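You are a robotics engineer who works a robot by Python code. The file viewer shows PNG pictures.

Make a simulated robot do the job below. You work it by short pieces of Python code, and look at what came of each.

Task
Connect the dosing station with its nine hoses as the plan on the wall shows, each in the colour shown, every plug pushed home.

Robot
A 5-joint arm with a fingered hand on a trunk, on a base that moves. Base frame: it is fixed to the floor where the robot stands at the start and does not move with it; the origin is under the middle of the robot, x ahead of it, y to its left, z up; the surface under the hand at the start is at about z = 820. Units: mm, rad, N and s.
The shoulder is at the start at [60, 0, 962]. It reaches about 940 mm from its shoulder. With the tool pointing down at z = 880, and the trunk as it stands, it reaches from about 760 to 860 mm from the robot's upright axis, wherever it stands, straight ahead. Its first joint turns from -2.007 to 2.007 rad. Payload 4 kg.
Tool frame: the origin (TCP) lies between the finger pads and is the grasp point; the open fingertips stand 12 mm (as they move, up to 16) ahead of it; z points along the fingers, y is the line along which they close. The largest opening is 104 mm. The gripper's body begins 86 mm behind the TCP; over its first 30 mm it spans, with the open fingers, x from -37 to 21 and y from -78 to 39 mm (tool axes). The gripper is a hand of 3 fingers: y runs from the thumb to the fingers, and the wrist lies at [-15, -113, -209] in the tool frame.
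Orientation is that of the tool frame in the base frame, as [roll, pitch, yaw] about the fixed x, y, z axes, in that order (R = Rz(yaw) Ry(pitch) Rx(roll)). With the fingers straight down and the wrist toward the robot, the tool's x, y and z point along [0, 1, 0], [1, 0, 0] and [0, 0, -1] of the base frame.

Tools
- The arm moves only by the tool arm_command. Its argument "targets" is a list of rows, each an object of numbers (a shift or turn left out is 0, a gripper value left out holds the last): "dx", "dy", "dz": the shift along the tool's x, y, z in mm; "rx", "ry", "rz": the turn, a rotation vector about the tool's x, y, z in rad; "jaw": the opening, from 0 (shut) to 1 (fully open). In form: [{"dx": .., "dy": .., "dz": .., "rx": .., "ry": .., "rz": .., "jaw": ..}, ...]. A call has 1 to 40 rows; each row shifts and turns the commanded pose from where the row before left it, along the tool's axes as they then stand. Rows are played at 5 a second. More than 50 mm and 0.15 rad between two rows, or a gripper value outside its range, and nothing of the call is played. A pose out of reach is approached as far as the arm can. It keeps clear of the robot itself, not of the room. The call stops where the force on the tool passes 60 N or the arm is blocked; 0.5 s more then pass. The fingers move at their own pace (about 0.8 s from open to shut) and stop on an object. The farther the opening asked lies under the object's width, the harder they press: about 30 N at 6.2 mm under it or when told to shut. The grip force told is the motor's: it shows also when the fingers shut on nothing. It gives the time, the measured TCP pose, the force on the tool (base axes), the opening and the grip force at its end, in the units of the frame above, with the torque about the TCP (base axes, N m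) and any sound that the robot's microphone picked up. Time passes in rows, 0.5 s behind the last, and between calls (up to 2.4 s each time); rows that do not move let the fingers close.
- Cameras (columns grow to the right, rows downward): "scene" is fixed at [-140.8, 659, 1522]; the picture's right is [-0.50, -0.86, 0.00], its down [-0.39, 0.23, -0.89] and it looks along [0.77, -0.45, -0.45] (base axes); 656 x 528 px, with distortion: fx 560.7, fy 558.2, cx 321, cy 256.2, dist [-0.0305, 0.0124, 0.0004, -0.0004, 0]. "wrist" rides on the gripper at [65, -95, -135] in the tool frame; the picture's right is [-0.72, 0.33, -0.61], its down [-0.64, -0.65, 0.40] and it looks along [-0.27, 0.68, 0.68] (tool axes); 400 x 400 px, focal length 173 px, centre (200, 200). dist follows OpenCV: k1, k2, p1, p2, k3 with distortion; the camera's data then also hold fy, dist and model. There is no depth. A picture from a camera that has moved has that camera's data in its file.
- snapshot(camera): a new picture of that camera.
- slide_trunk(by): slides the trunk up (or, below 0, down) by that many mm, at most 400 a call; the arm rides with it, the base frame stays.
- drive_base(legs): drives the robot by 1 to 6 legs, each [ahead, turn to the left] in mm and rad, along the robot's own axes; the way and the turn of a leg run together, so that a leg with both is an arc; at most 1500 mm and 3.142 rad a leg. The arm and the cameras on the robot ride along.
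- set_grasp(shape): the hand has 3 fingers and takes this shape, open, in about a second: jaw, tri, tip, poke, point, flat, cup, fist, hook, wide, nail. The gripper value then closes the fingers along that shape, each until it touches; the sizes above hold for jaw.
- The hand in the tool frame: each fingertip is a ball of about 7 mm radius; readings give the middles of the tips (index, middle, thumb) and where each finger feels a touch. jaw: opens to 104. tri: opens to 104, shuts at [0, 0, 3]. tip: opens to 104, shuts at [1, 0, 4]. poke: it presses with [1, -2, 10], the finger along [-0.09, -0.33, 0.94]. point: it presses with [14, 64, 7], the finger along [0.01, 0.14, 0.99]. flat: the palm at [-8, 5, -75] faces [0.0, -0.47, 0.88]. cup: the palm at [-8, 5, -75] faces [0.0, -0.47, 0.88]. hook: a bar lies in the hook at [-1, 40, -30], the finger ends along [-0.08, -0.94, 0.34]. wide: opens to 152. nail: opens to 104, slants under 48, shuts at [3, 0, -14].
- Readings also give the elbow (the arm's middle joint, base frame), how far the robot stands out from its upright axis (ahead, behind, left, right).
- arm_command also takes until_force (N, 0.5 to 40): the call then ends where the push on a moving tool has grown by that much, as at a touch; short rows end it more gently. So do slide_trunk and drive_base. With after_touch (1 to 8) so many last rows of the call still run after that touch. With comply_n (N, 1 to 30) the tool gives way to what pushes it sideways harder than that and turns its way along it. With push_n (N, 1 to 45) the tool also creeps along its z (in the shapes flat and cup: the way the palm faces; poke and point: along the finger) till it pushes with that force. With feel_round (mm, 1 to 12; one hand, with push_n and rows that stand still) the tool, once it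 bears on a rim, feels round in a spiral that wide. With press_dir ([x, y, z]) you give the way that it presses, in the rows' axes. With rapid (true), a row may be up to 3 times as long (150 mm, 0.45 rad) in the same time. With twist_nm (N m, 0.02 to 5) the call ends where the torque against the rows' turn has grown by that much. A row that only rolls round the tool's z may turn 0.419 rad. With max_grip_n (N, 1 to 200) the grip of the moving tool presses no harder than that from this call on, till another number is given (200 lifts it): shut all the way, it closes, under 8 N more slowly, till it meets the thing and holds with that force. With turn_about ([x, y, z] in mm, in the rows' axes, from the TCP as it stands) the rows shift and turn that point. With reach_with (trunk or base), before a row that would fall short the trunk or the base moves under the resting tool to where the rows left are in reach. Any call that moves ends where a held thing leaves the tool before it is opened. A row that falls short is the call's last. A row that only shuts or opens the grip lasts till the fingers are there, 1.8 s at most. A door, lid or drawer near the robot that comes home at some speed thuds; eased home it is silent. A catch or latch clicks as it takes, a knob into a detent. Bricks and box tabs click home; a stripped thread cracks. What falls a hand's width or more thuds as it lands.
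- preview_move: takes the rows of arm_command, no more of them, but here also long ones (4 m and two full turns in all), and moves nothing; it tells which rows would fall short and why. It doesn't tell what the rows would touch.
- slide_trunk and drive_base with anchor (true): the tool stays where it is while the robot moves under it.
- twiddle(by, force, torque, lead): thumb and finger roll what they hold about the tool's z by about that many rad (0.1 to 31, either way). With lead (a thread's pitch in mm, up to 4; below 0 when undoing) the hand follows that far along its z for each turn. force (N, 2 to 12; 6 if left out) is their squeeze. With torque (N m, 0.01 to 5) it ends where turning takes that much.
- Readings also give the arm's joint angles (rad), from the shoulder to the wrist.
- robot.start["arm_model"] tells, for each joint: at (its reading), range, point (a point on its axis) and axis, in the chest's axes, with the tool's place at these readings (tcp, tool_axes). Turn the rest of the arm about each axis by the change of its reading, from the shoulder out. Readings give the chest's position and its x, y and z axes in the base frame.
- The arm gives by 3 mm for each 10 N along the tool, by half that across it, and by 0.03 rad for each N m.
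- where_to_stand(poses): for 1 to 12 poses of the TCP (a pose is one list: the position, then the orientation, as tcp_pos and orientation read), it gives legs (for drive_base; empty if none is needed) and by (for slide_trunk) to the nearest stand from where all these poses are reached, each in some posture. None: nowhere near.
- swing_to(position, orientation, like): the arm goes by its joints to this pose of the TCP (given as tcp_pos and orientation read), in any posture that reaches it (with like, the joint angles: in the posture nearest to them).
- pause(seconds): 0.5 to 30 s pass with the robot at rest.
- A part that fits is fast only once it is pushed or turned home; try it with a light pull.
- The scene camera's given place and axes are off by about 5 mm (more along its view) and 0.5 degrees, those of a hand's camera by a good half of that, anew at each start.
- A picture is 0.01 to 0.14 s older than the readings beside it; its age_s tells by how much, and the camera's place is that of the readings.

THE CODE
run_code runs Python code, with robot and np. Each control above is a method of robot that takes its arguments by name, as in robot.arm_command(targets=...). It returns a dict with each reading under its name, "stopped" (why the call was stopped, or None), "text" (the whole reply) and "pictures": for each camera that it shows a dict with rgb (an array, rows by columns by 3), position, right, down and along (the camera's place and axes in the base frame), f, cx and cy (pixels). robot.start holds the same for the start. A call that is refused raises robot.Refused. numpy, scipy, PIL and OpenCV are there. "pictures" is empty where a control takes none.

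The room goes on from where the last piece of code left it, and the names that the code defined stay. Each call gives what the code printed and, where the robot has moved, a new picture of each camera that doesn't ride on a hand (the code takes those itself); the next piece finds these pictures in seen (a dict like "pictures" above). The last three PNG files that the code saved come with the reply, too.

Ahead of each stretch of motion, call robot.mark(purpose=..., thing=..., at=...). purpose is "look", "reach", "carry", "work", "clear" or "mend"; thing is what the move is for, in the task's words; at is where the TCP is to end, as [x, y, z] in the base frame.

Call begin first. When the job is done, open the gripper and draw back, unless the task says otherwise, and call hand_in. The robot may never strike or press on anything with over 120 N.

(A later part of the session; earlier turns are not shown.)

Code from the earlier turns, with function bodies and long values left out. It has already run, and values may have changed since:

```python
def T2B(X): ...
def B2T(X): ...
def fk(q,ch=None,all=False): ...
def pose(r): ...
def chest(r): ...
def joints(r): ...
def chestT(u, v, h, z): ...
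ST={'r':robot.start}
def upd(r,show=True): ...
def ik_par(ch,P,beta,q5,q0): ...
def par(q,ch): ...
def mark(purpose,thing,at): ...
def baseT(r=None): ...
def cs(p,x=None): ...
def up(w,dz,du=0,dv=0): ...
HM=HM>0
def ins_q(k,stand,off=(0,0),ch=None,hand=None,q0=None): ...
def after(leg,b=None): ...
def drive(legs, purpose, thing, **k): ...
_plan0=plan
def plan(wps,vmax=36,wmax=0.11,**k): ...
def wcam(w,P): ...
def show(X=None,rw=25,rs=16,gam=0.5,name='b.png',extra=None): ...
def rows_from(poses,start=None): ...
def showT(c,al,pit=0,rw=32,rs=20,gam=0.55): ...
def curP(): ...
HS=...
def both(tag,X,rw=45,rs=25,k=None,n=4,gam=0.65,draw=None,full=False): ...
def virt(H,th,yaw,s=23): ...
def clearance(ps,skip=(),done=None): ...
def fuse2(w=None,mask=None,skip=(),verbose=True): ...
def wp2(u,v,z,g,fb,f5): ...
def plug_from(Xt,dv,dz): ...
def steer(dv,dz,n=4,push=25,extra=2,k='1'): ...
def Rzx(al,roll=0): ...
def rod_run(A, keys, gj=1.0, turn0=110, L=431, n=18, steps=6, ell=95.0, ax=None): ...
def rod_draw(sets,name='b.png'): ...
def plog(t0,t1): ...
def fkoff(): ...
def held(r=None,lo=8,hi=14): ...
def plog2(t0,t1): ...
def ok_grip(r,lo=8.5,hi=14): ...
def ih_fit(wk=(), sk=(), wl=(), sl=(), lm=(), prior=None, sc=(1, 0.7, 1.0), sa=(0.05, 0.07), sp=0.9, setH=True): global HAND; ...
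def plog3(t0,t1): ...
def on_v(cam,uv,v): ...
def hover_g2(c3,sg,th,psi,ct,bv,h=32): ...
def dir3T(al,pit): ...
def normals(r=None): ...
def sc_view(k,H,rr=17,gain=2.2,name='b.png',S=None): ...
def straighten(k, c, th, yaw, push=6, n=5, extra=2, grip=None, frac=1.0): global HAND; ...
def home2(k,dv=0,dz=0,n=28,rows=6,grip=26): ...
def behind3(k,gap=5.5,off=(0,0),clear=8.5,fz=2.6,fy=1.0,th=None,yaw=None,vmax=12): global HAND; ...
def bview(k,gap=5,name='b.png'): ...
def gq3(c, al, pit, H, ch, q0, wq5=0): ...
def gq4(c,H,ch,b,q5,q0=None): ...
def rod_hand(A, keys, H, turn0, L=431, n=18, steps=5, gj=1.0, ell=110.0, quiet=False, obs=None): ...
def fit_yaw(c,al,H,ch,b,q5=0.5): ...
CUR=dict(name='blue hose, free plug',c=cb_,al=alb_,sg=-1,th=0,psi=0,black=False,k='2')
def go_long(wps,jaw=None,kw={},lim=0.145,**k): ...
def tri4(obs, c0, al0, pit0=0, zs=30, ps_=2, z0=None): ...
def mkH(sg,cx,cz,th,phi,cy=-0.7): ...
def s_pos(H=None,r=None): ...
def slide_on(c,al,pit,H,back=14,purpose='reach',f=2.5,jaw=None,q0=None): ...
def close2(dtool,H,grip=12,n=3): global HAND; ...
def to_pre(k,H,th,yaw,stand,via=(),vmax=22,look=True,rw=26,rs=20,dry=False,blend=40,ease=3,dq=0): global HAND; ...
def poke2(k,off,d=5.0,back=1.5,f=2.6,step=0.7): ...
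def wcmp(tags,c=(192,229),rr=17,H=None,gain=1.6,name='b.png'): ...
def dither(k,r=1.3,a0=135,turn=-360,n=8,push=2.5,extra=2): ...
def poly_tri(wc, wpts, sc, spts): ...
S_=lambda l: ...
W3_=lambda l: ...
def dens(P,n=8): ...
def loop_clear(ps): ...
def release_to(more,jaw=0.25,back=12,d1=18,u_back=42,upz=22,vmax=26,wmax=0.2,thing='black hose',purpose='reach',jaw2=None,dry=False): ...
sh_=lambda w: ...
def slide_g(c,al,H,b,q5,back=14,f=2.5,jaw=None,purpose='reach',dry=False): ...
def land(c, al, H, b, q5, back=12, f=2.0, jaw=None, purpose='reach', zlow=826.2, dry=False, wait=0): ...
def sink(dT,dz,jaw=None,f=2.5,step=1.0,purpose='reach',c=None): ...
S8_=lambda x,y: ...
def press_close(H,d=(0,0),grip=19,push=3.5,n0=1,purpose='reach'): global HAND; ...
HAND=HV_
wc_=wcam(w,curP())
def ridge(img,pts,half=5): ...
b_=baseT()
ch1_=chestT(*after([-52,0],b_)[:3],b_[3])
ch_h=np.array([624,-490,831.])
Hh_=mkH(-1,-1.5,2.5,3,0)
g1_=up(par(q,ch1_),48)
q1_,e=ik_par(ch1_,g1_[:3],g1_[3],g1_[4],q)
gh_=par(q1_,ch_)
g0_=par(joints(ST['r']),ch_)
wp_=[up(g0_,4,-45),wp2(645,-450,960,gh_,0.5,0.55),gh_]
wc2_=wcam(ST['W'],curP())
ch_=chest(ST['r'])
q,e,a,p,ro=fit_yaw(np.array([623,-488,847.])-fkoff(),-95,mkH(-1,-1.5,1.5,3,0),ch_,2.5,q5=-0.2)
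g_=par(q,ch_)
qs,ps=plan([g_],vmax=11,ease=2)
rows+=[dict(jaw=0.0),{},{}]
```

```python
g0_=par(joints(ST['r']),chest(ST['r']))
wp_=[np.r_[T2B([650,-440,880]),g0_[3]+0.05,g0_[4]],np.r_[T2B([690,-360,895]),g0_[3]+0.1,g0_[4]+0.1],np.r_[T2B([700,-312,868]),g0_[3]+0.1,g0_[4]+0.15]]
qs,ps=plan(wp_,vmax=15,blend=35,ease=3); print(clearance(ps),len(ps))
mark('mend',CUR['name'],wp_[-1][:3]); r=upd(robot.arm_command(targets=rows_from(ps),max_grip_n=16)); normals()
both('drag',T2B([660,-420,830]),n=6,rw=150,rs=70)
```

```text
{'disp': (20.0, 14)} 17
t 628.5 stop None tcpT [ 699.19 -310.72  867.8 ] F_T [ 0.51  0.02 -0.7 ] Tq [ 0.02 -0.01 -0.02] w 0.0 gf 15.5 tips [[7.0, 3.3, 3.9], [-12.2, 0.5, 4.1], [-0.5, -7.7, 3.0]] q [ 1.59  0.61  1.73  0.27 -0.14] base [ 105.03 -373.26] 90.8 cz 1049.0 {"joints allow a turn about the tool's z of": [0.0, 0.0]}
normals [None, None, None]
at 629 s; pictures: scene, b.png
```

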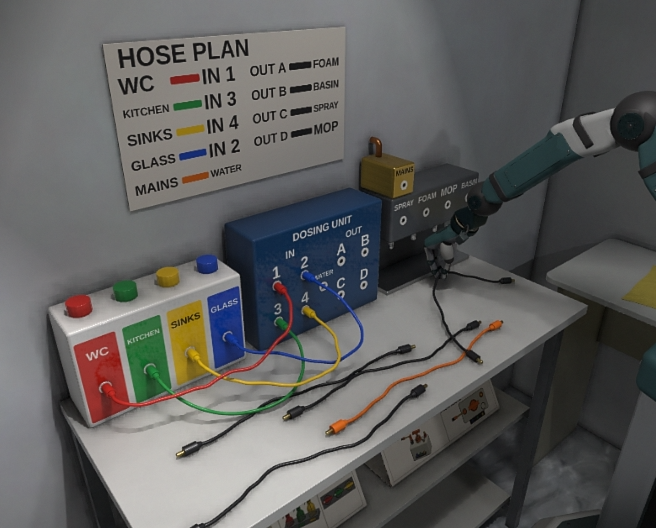

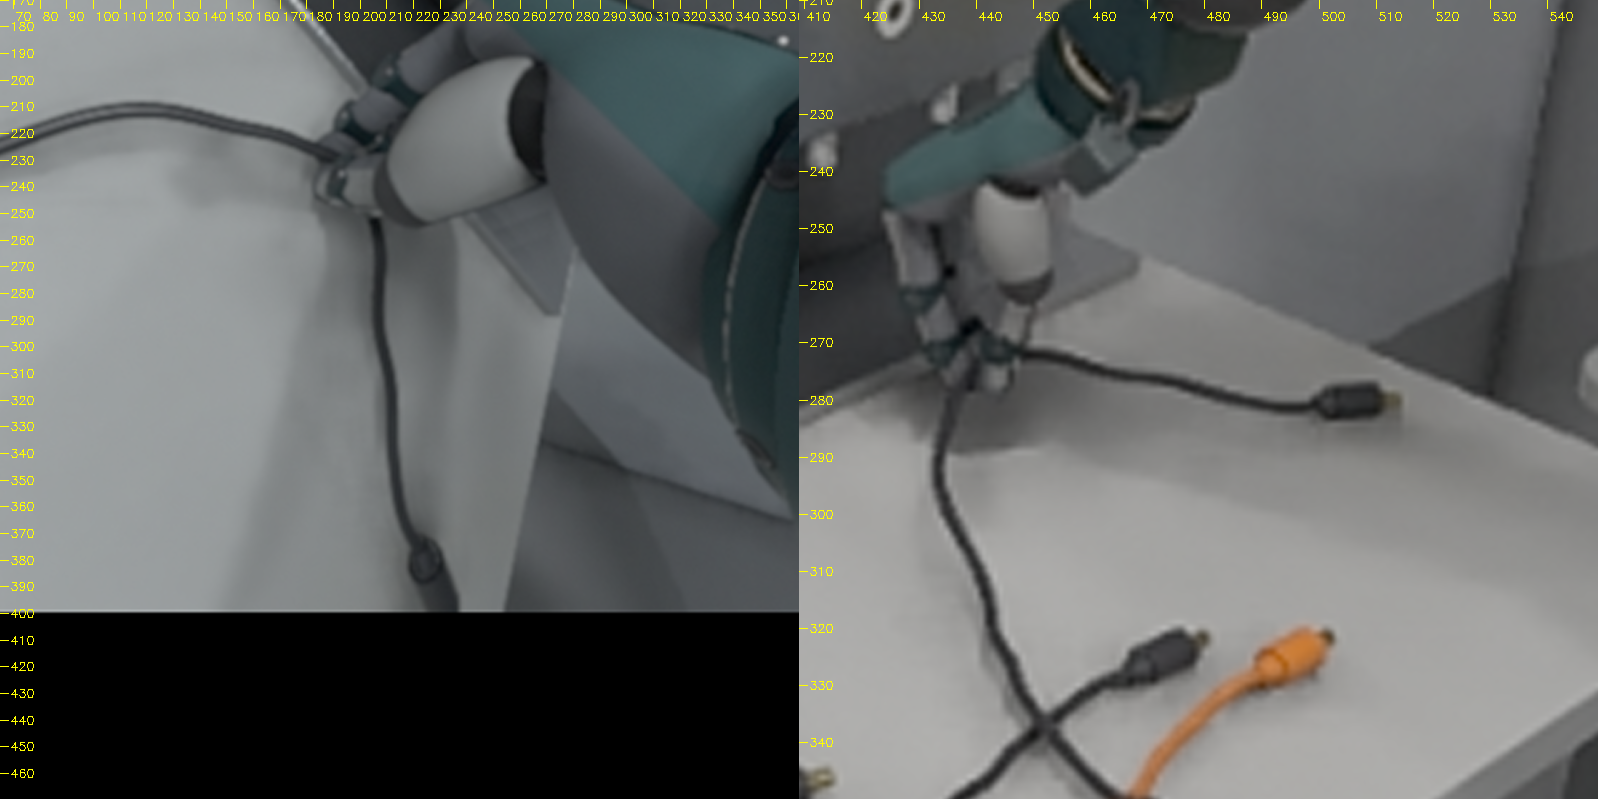

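```python
ch_=chest(ST['r']); g0_=par(joints(ST['r']),ch_)
q,e,a,p,ro=fit_yaw(np.array([618,-455,895.]),-110,mkH(-1,-1.5,2.5,0,0),ch_,2.5,q5=0); gh_=par(q,ch_); print(q.round(2),p,ro)
qs,ps=plan([up(g0_,-24,-4)],vmax=12,ease=1.5); r1_=rows_from(ps); r1_[-1]['jaw']=0.3
qs2,ps2=plan([up(g0_,25,-20),gh_],vmax=24,ease=2,q0=qs[-1],blend=25); rows=r1_+[{}]+rows_from(ps2,start=ps[-1]); print(len(rows),clearance(ps+ps2))
mark('mend',CUR['name'],gh_[:3]); r=upd(robot.arm_command(targets=rows))
both('hover',T2B([618,-455,828]),n=8,rw=60,rs=35); fuse2(mask=HM)
```

```text
[1.88 0.38 2.06 0.07 0.07] -2.3063326447629047 0.3165368045202827
16 {'disp': (22.5, 14)}
t 632.2 stop None tcpT [ 618.42 -452.74  898.5 ] F_T [ 1.32 -0.61  0.1 ] Tq [ 0.    0.   -0.02] w 31.7 gf 0.0 tips [[6.7, 22.2, 3.4], [-11.1, 22.7, 3.5], [-1.0, -24.6, 2.6]] q [1.88 0.37 2.06 0.07 0.06] base [ 105.03 -373.26] 90.8 cz 1049.0 {"joints allow a turn about the tool's z of": [0.0, 0.0]}
fuse ['MOP', 'BASIN'] shift [0.62 0.42 1.45] res/sg [ 0.4 -0.  -0.4 -0.6] vs reading [0.72 0.04 0.48] []
at 632 s; pictures: scene, b.png
```

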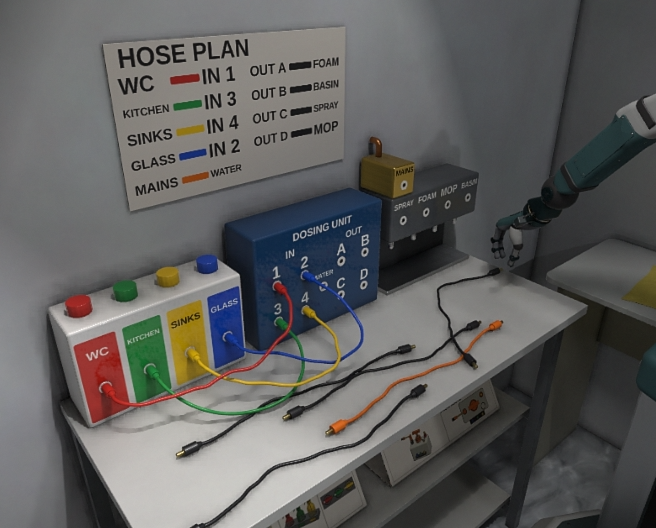

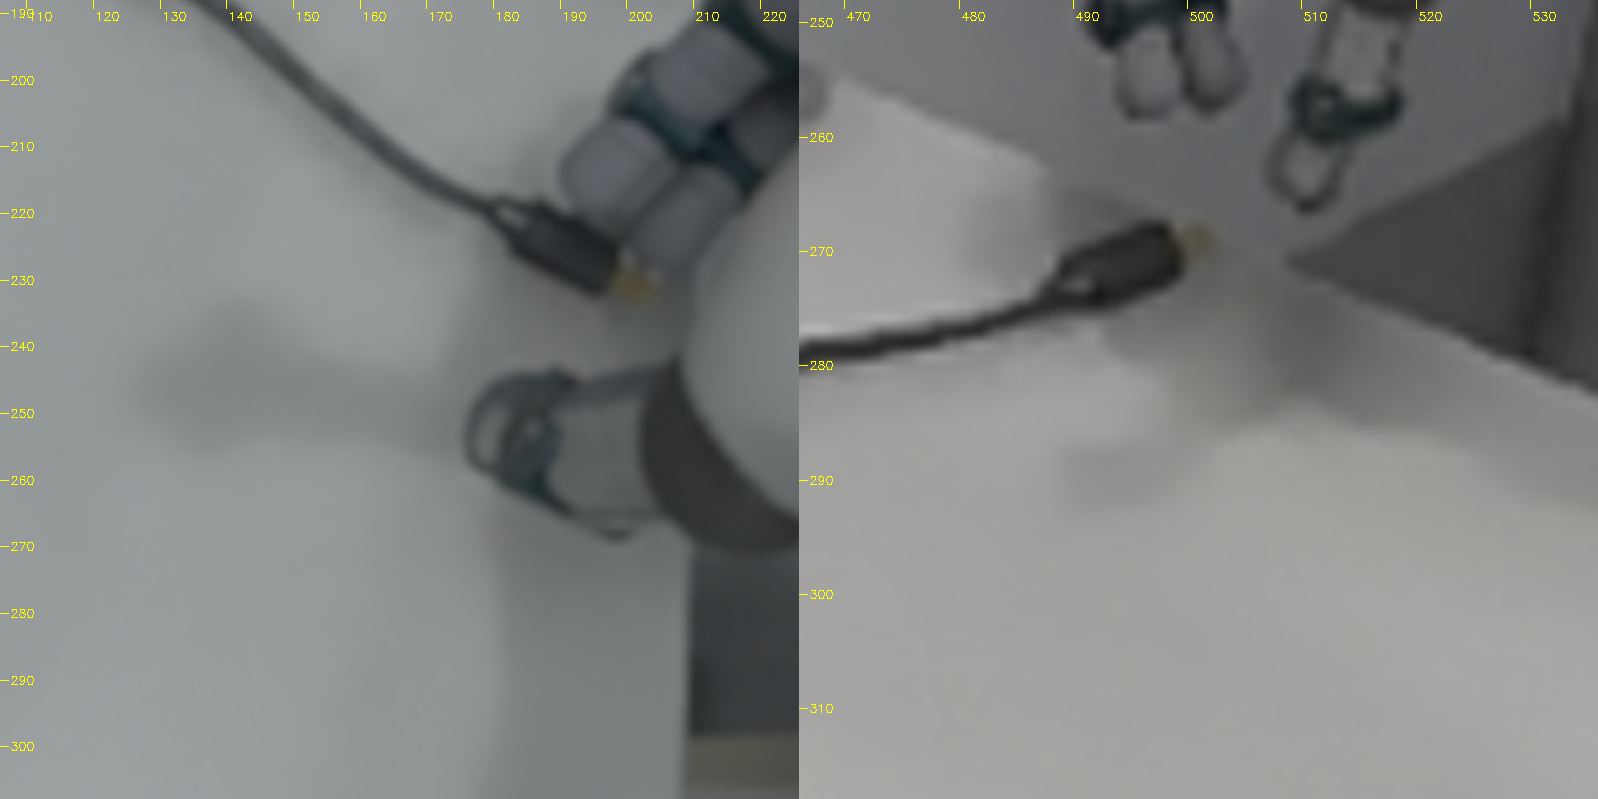

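```python
wc_=wcam(ST['W'],curP())
c_,al_,_=tri4([(wc_,[(23,(204,232.8),0.6),(11,(197.8,229),0.5),(-11,(185,222.3),0.5),(-18.5,(180,219.6),0.6)]),(cs(ST['S']),[(23,(502,268.6),0.8),(-11,(491,272.7),0.8)])],[660,-490,828],-95,zs=0.1,ps_=0.01)
CUR.update(name='black hose for BASIN, right plug',c=c_,al=al_)
ch_=chest(ST['r']); Hn_=mkH(-1,-3.0,-15,2,0,cy=-0.8)
for b_ in (2.45,2.5,2.55):
    q,e,a,p,ro=fit_yaw(c_,al_-4,Hn_,ch_,b_,q5=-0.2); print(q.round(2),round(p,1),round(ro,1),clearance([fk(q,ch_)]))
```

```text
plug [ 662.55 -490.31  828.41] [-101.     0.5] +- [0.5 0.5 0.1] [1.7 0.6] [-2.1 -0.8 -1.8 -0.2  1.2  0.2  2.7  0.8 -1.   1.6  0.7  0.3  0.1  0.8]
[ 1.91  0.66  1.9  -0.11 -0.07] 0.7 -2.5 {}
[ 1.91  0.67  1.86 -0.03 -0.07] 0.5 0.3 {}
[ 1.91  0.67  1.83  0.05 -0.07] 0.3 3.2 {}
at 632 s; pictures: none, as the robot has not moved
```

```python
mark('reach',CUR['name'],T2B(np.r_[c_[:2],845])); r=upd(robot.set_grasp(shape='nail'))
q,e,a,p,ro=fit_yaw(c_,al_-1,Hn_,ch_,2.5,q5=-0.1); g_=par(q,ch_); gh_=up(g_,30)
qs,ps=plan([up(gh_,15),gh_],vmax=16,ease=2,blend=15); rows=rows_from(ps); rows[0]['jaw']=0.28; print(len(rows))
r=upd(robot.arm_command(targets=rows,max_grip_n=8)); both('hover nail',T2B(c_),n=10); fuse2(mask=HM); showT(c_,al_,0,rw=45,rs=28)
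```

```text
t 633.1 stop None tcpT [ 618.02 -452.68  898.6 ] F_T [0.14 0.28 0.6 ] Tq [0.   0.03 0.02] w 93.2 gf 0.0 tips [[0.1, 57.6, 2.9], [-8.9, -3.1, -45.3], [-0.4, -58.9, 2.1]] q [1.88 0.37 2.06 0.07 0.06] base [ 105.03 -373.26] 90.8 cz 1049.0 {}
7
t 635.3 stop None tcpT [ 664.93 -488.27  844.2 ] F_T [ 0.24 -0.44  0.3 ] Tq [-0.04  0.02 -0.01] w 30.4 gf 0.1 tips [[1.7, 21.5, -14.5], [-9.0, -4.3, -46.9], [1.1, -23.8, -14.6]] q [ 1.9   0.61  1.86  0.04 -0.13] base [ 105.03 -373.26] 90.8 cz 1049.0 {"joints allow a turn about the tool's z of": [0.0, 0.0]}
fuse ['BASIN'] shift [0.38 1.3  0.44] res/sg [-0.1 -0.3] vs reading [ 0.55 -0.24  0.03] []
at 635 s; pictures: scene, b.png
```

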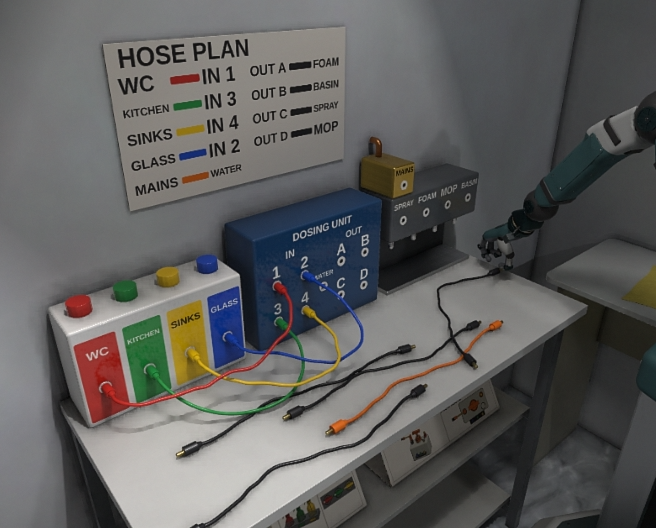

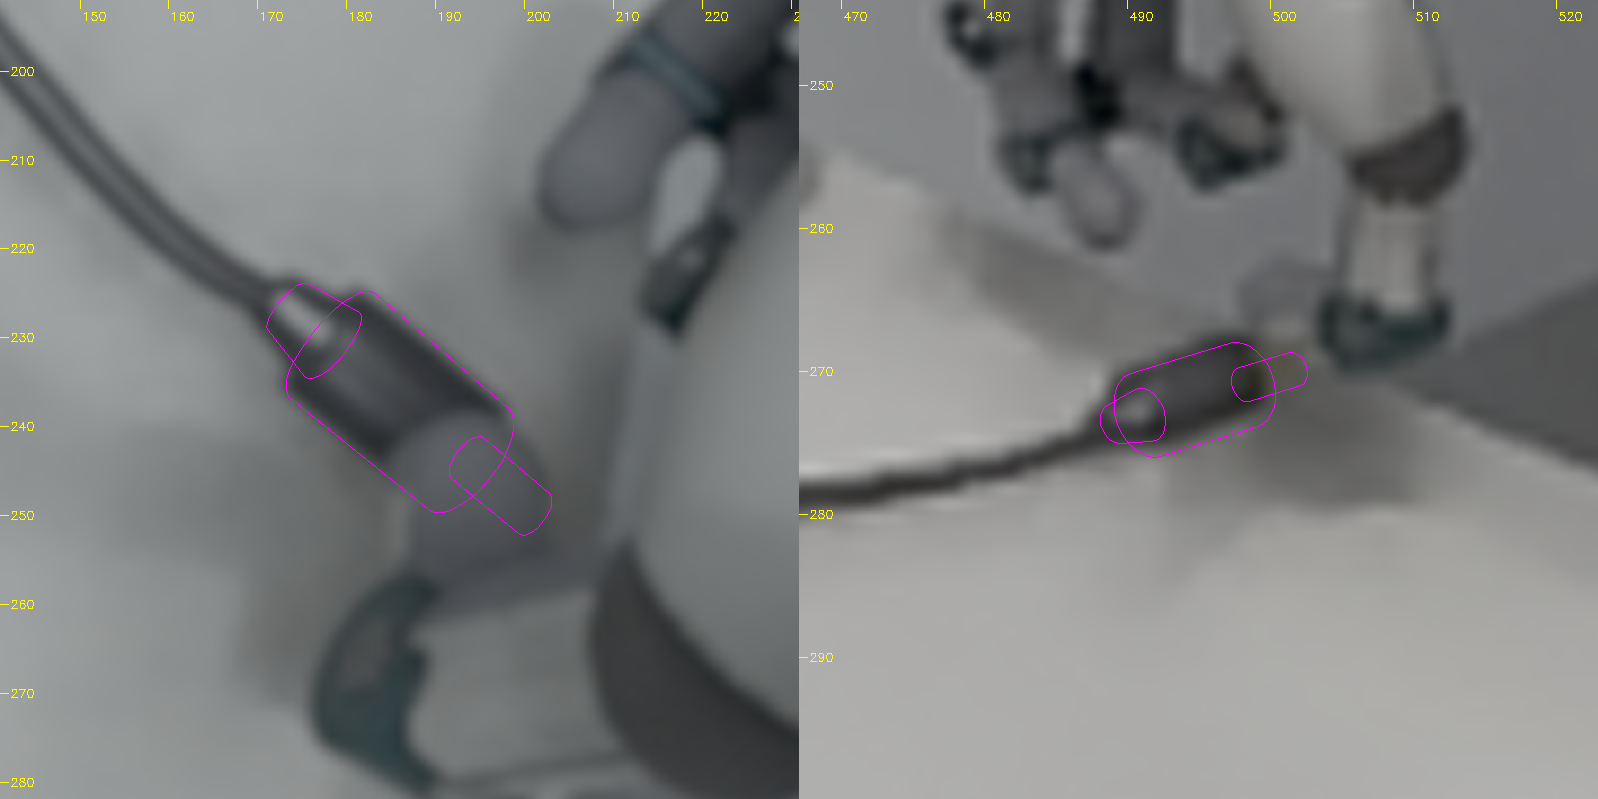

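```python
c_=c_+np.array([0,0.6,0])
q,e,a,p,ro=fit_yaw(c_-fkoff(),al_-1,mkH(-1,-3.3,-15,2,0,cy=-1.1),ch_,2.5,q5=-0.1); g_=par(q,ch_)
qs,ps=plan([up(g_,12),up(g_,4)],vmax=10,blend=6,ease=1.8)
for z in np.arange(2.8,-4.1,-1.1): ps.append(fk(ik_par(ch_,up(g_,z)[:3],g_[3],g_[4],qs[-1])[0],ch_))
mark('reach',CUR['name'],g_[:3]); r=upd(robot.arm_command(targets=rows_from(ps),until_force=2.5)); both('down',T2B(c_),n=10); p,R=fuse2(mask=HM)
print('plug in tool',R.T@(T2B(c_)-p),'tips z',(pose(r)[0]+np.array(r['fingertips'])@R.T)[:,2]); normals(); showT(c_,al_,0,rw=40,rs=22)
```

```text
t 638.0 stop stopped in row 10: the force on the tool changed by as much as was asked; the commanded pose now lies on the row's line, as far along as the tool got tcpT [ 663.45 -489.97  812.7 ] F_T [ 0.29 -0.75  1.6 ] Tq [-0.02 -0.02  0.02] w 29.9 gf 0.0 tips [[1.7, 21.5, -14.5], [-9.0, -4.3, -46.9], [1.9, -23.6, -15.6]] q [ 1.91  0.67  1.86 -0.03 -0.14] base [ 105.03 -373.26] 90.8 cz 1049.0 {'touch': [[6.0, 18.7, -7.3], None, None], "joints allow a turn about the tool's z of": [0.0, 0.0], 'stopped in row 10': "the force on the tool changed by as much as was asked; the commanded pose now lies on the row's line, as far along as the tool got"}
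fuse [] shift [0. 0. 0.] res/sg [] vs reading [-0.15 -0.26  0.7 ] []
plug in tool [ -0.87  -0.98 -14.99] tips z [826.83 860.21 828.3 ]
normals [[4.3, -2.8, 7.2], None, None]
at 638 s; pictures: scene, b.png
```

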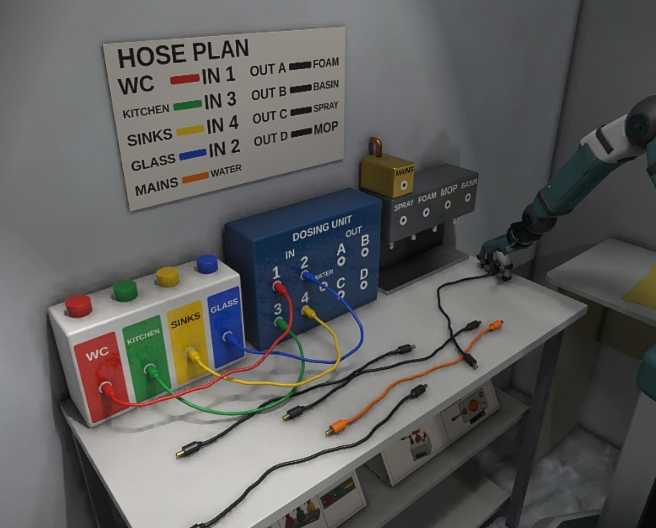

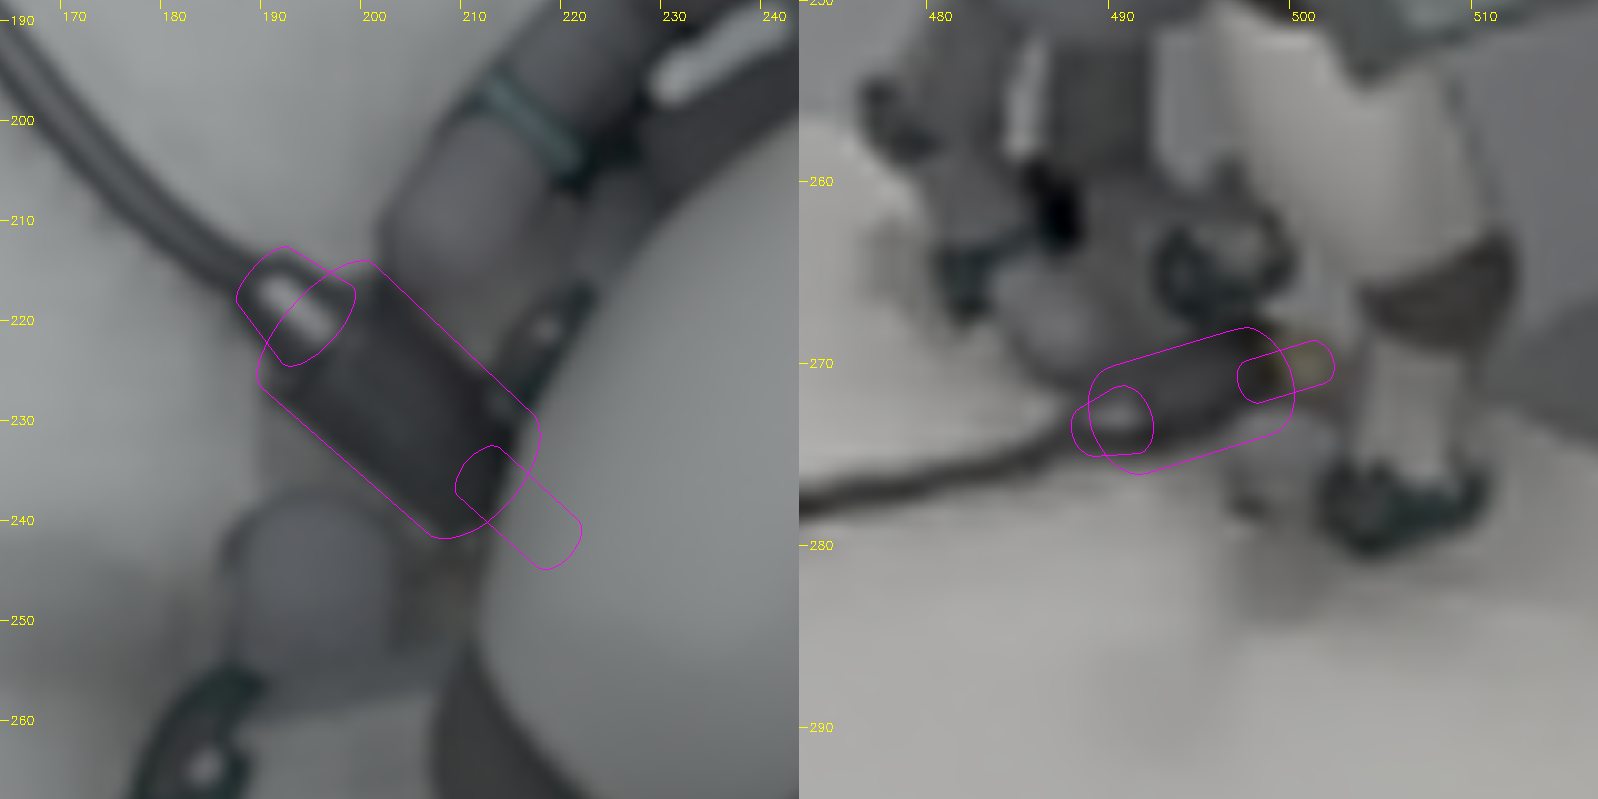

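```python
r=press_close(mkH(-1,-0.9,-15.0,1.5,0),d=(2.2,0),grip=10,push=3.5)
HAND['c'][1]=(r['fingertips'][0][1]+r['fingertips'][2][1])/2; p,R=curP(); show(p+R@HAND['c'],rw=34,rs=18,gam=0.5)
```

```text
t 640.1 stop None tcpT [ 664.76 -488.04  812.2 ] F_T [1.07 1.05 3.1 ] Tq [ 0.01 -0.07 -0.03] w 12.0 gf 10.6 tips [[3.2, 12.0, -14.7], [-9.0, -2.9, -52.5], [3.7, -14.9, -14.4]] q [ 1.9   0.67  1.86 -0.04 -0.13] base [ 105.03 -373.26] 90.8 cz 1049.1 {'mean force': [1.06, -0.24, 3.26], 'touch': [[4.0, 10.1, -11.5], None, [1.9, -8.7, -14.7]], "joints allow a turn about the tool's z of": [0.0, 0.0]}
normals [[0.8, -1.9, 3.2], None, [-1.8, 6.2, -0.3]]
tips z [826.55 865.25 826.34] {'c': array([ -3.09,  -5.18, -15.33]), 'a': array([-1.  ,  0.  ,  0.03])}
fuse [] shift [0. 0. 0.] res/sg [] vs reading [-0.93  0.06  0.46] []
at 640 s; pictures: scene, b.png
```

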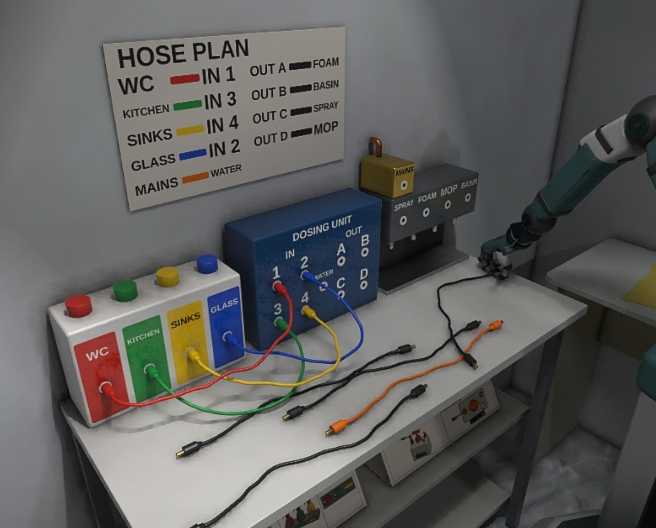

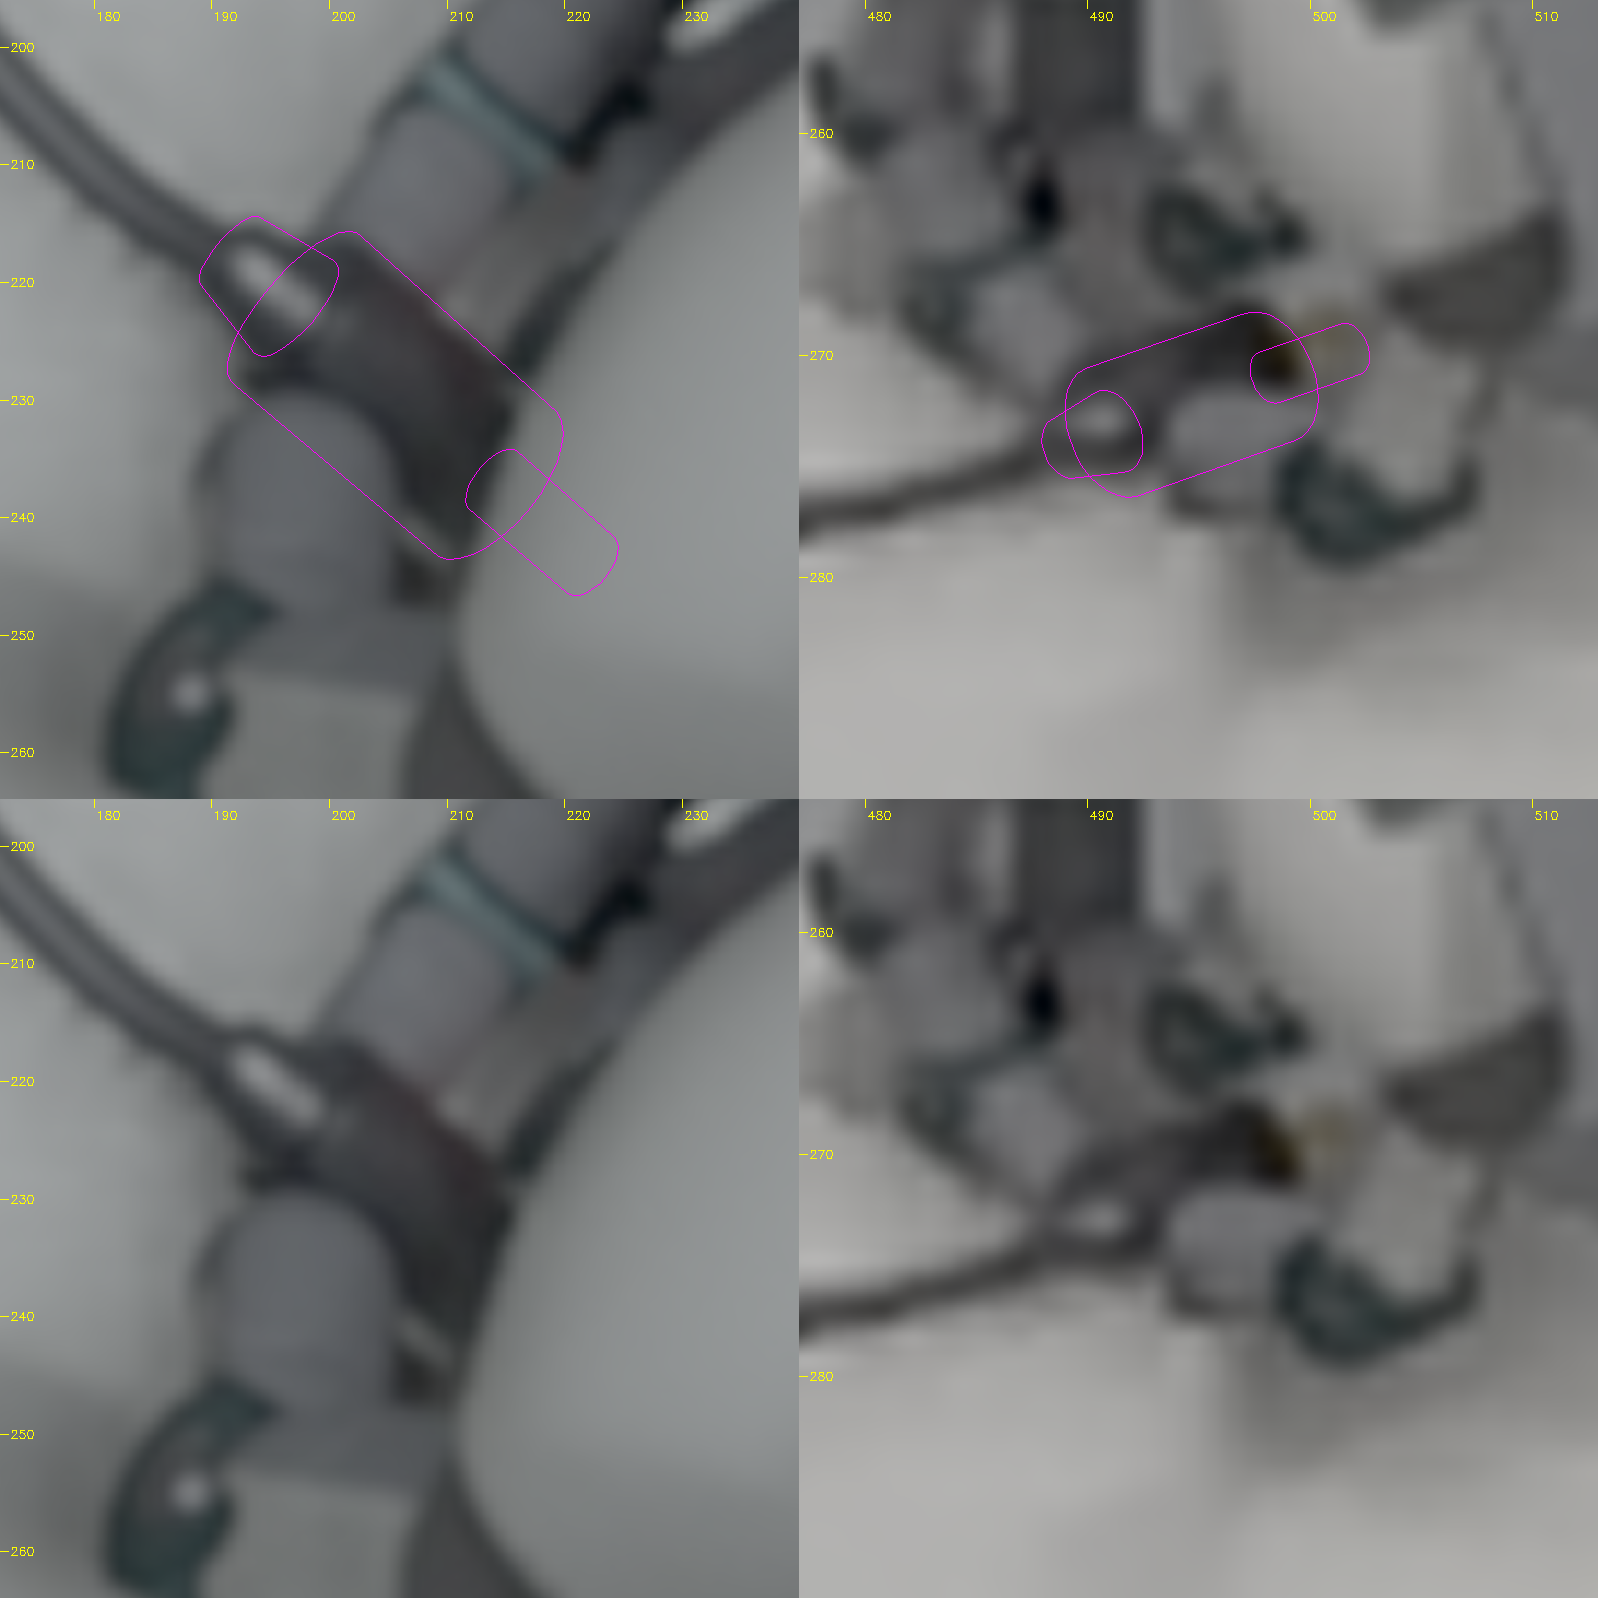

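```python
HI=dict(HAND); ch_=chest(ST['r']); Hv_=virt(HI,6,0); q=ins_q('BASIN',18,hand=Hv_); gp_=par(q,ch_); print(q.round(2),B2T(gp_[:3]))
g0_=par(joints(ST['r']),ch_); wp_=[up(g0_,30,0,4),wp2(680,-474,905,gp_,0.55,0.4)]
mark('carry',CUR['name']+' to BASIN',gp_[:3]); r=go_long(wp_,vmax=16,wmax=0.12,blend=20,ease=3); normals()
both('lift nail',pose(r)[0],n=6); fuse2(); p,R=curP(); show(p+R@HAND['c'],rw=34,rs=18,gam=0.5)
```

```text
[ 1.8   0.79  0.98  1.29 -1.84] [ 719.31 -486.28  995.91]
11 {'disp': (23.1, 7)}
t 642.8 stop None tcpT [ 679.11 -473.16  904.8 ] F_T [-0.4   0.06  0.  ] Tq [-0.03  0.01 -0.03] w 11.1 gf 10.0 tips [[3.2, 12.0, -14.7], [-9.2, -2.5, -58.3], [2.1, -13.7, -14.9]] q [ 1.83  0.65  1.49  0.67 -0.81] base [ 105.03 -373.26] 90.8 cz 1049.0 {'touch': [[2.8, 8.5, -13.8], None, [3.2, -8.8, -14.2]], "joints allow a turn about the tool's z of": [0.0, 0.0]}
  err [-0.89  0.84 -0.2 ]
normals [[-0.4, -3.5, 0.9], None, [1.1, 4.9, 0.7]]
fuse ['MOP'] shift [0.17 0.48 0.91] res/sg [ 0.2 -0.2] vs reading [0.78 0.25 0.52] []
at 644 s; pictures: scene, b.png
```

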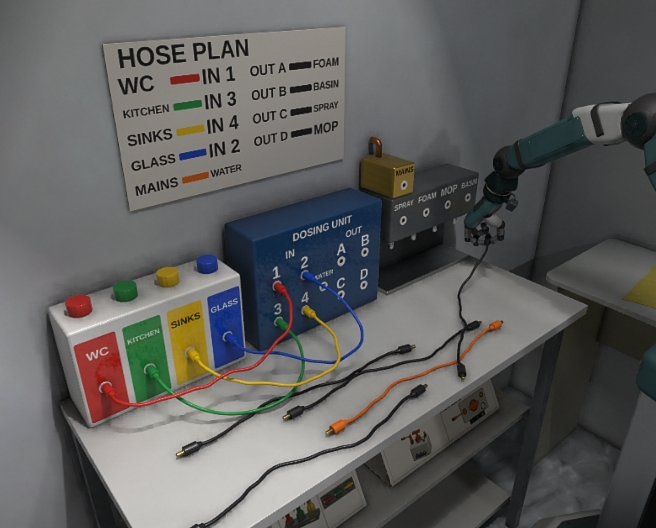

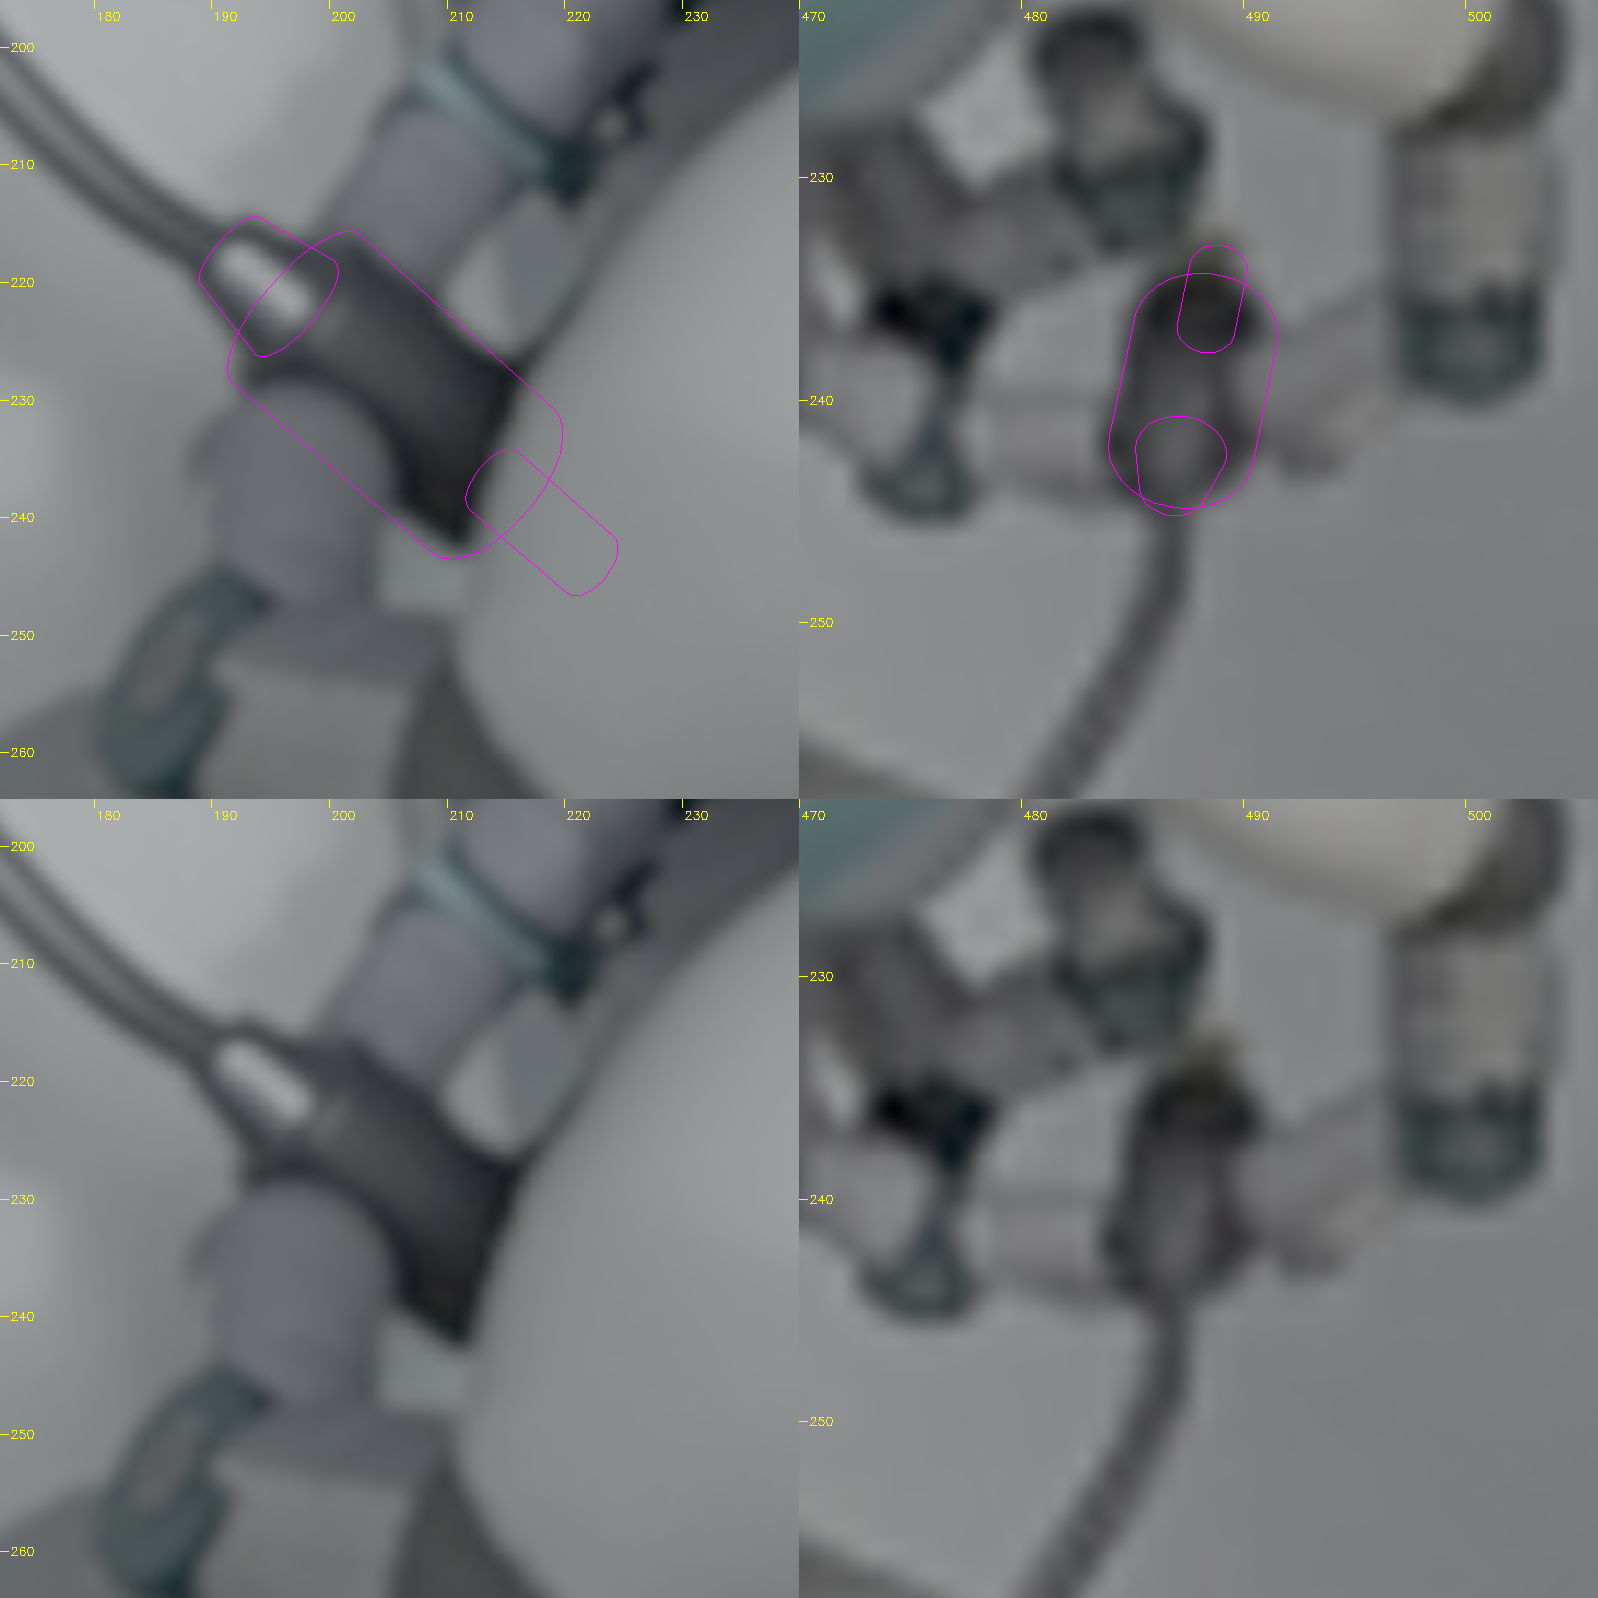

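```python
HSJ=HS.copy(); HSN=HS.copy()
HSN[0]=[3,12,-14.5,7]; HSN[1]=[-10,2,-34,9]; HSN[2]=[5,27,-26,9]; HSN[3]=[-12,24,-38,10]; HSN[4]=[8,42,-42,10]; HSN[5]=[-13,30,-55,10]; HSN[8]=[3,-14,-14.7,8]; HSN[9]=[3,-38,-20,10]; HSN[10]=[4,-36,-45,12]
HS=HSN
HI=ih_fit(wk=[(-18.5,(190.8,217.3),0.6),(-11,(196.3,221.9),0.7)],wl=[((210.5,233.2),0.4)],sk=[(23,(488.7,234.3),0.5)],sl=[((486.8,242.5),0.5)],prior=HAND,sc=(0.8,0.5,1.0),sa=(0.05,0.06))
for th in (3,5,7): print(th,clearance([fk(ins_q('BASIN',-11,hand=virt(HI,th,0)),ch_)]))
r=to_pre('BASIN',HI,6,0,16,via=[lambda g:wp2(690,-484,975,g,0.75,0.7)],vmax=18,ease=3,rw=34,rs=18)
```

```text
c [ -2.06  -1.25 -15.27] yaw -0.2 theta -1.0 tip [-25.06  -1.32 -15.67] +- [0.79 1.02] pose shift [0.13 0.07 0.03] res [ 1.3  0.4  0.1 -0.1 -0.7  0.1  0.1  0.   0.4  0.1  0.7  0.3 -0.3 -0.  -0.4 -0.5]
3 {'disp': (-8.0, 14)}
5 {'disp': (-5.9, 7)}
7 {'disp': (-4.0, 7)}
[ 1.8   0.8   0.96  1.3  -1.84] in {'disp': (-3.2, 7)}
13 {'disp': (21.6, 7)}
t 647.0 stop None tcpT [ 721.44 -489.94  993.6 ] F_T [ 0.46  1.04 -0.1 ] Tq [-0.03 -0.03 -0.02] w 10.7 gf 10.5 tips [[3.2, 12.0, -14.7], [-9.2, -2.5, -58.3], [2.4, -14.9, -14.4]] q [ 1.8   0.8   0.96  1.29 -1.85] base [ 105.03 -373.26] 90.8 cz 1049.0 {'touch': [[3.8, 7.0, -13.9], None, [1.6, -8.5, -14.8]], "joints allow a turn about the tool's z of": [0.0, 0.0]}
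  err [-1.17 -2.42 -0.11]
normals [[0.6, -5.0, 0.8], None, [-0.8, 6.4, -0.4]]
fuse ['WATER', 'B', 'C', 'D', 'SPRAY', 'FOAM', '3', '4'] shift [0.2  0.53 0.29] res/sg [ 0.6 -0.6  0.1  0.3 -0.1  1.  -0.1  0.9 -0.6  0.2  0.7 -1.1  0.2 -1.1 -0.7  0.4] vs reading [ 0.54  1.56 -0.74] [('3', [-1.4, -0.4], 6.8), ('4', [1.5, -1.0], 7.8)]
true tip-socket [-19.51  -1.23  -2.45]
at 648 s; pictures: scene, b.png
```

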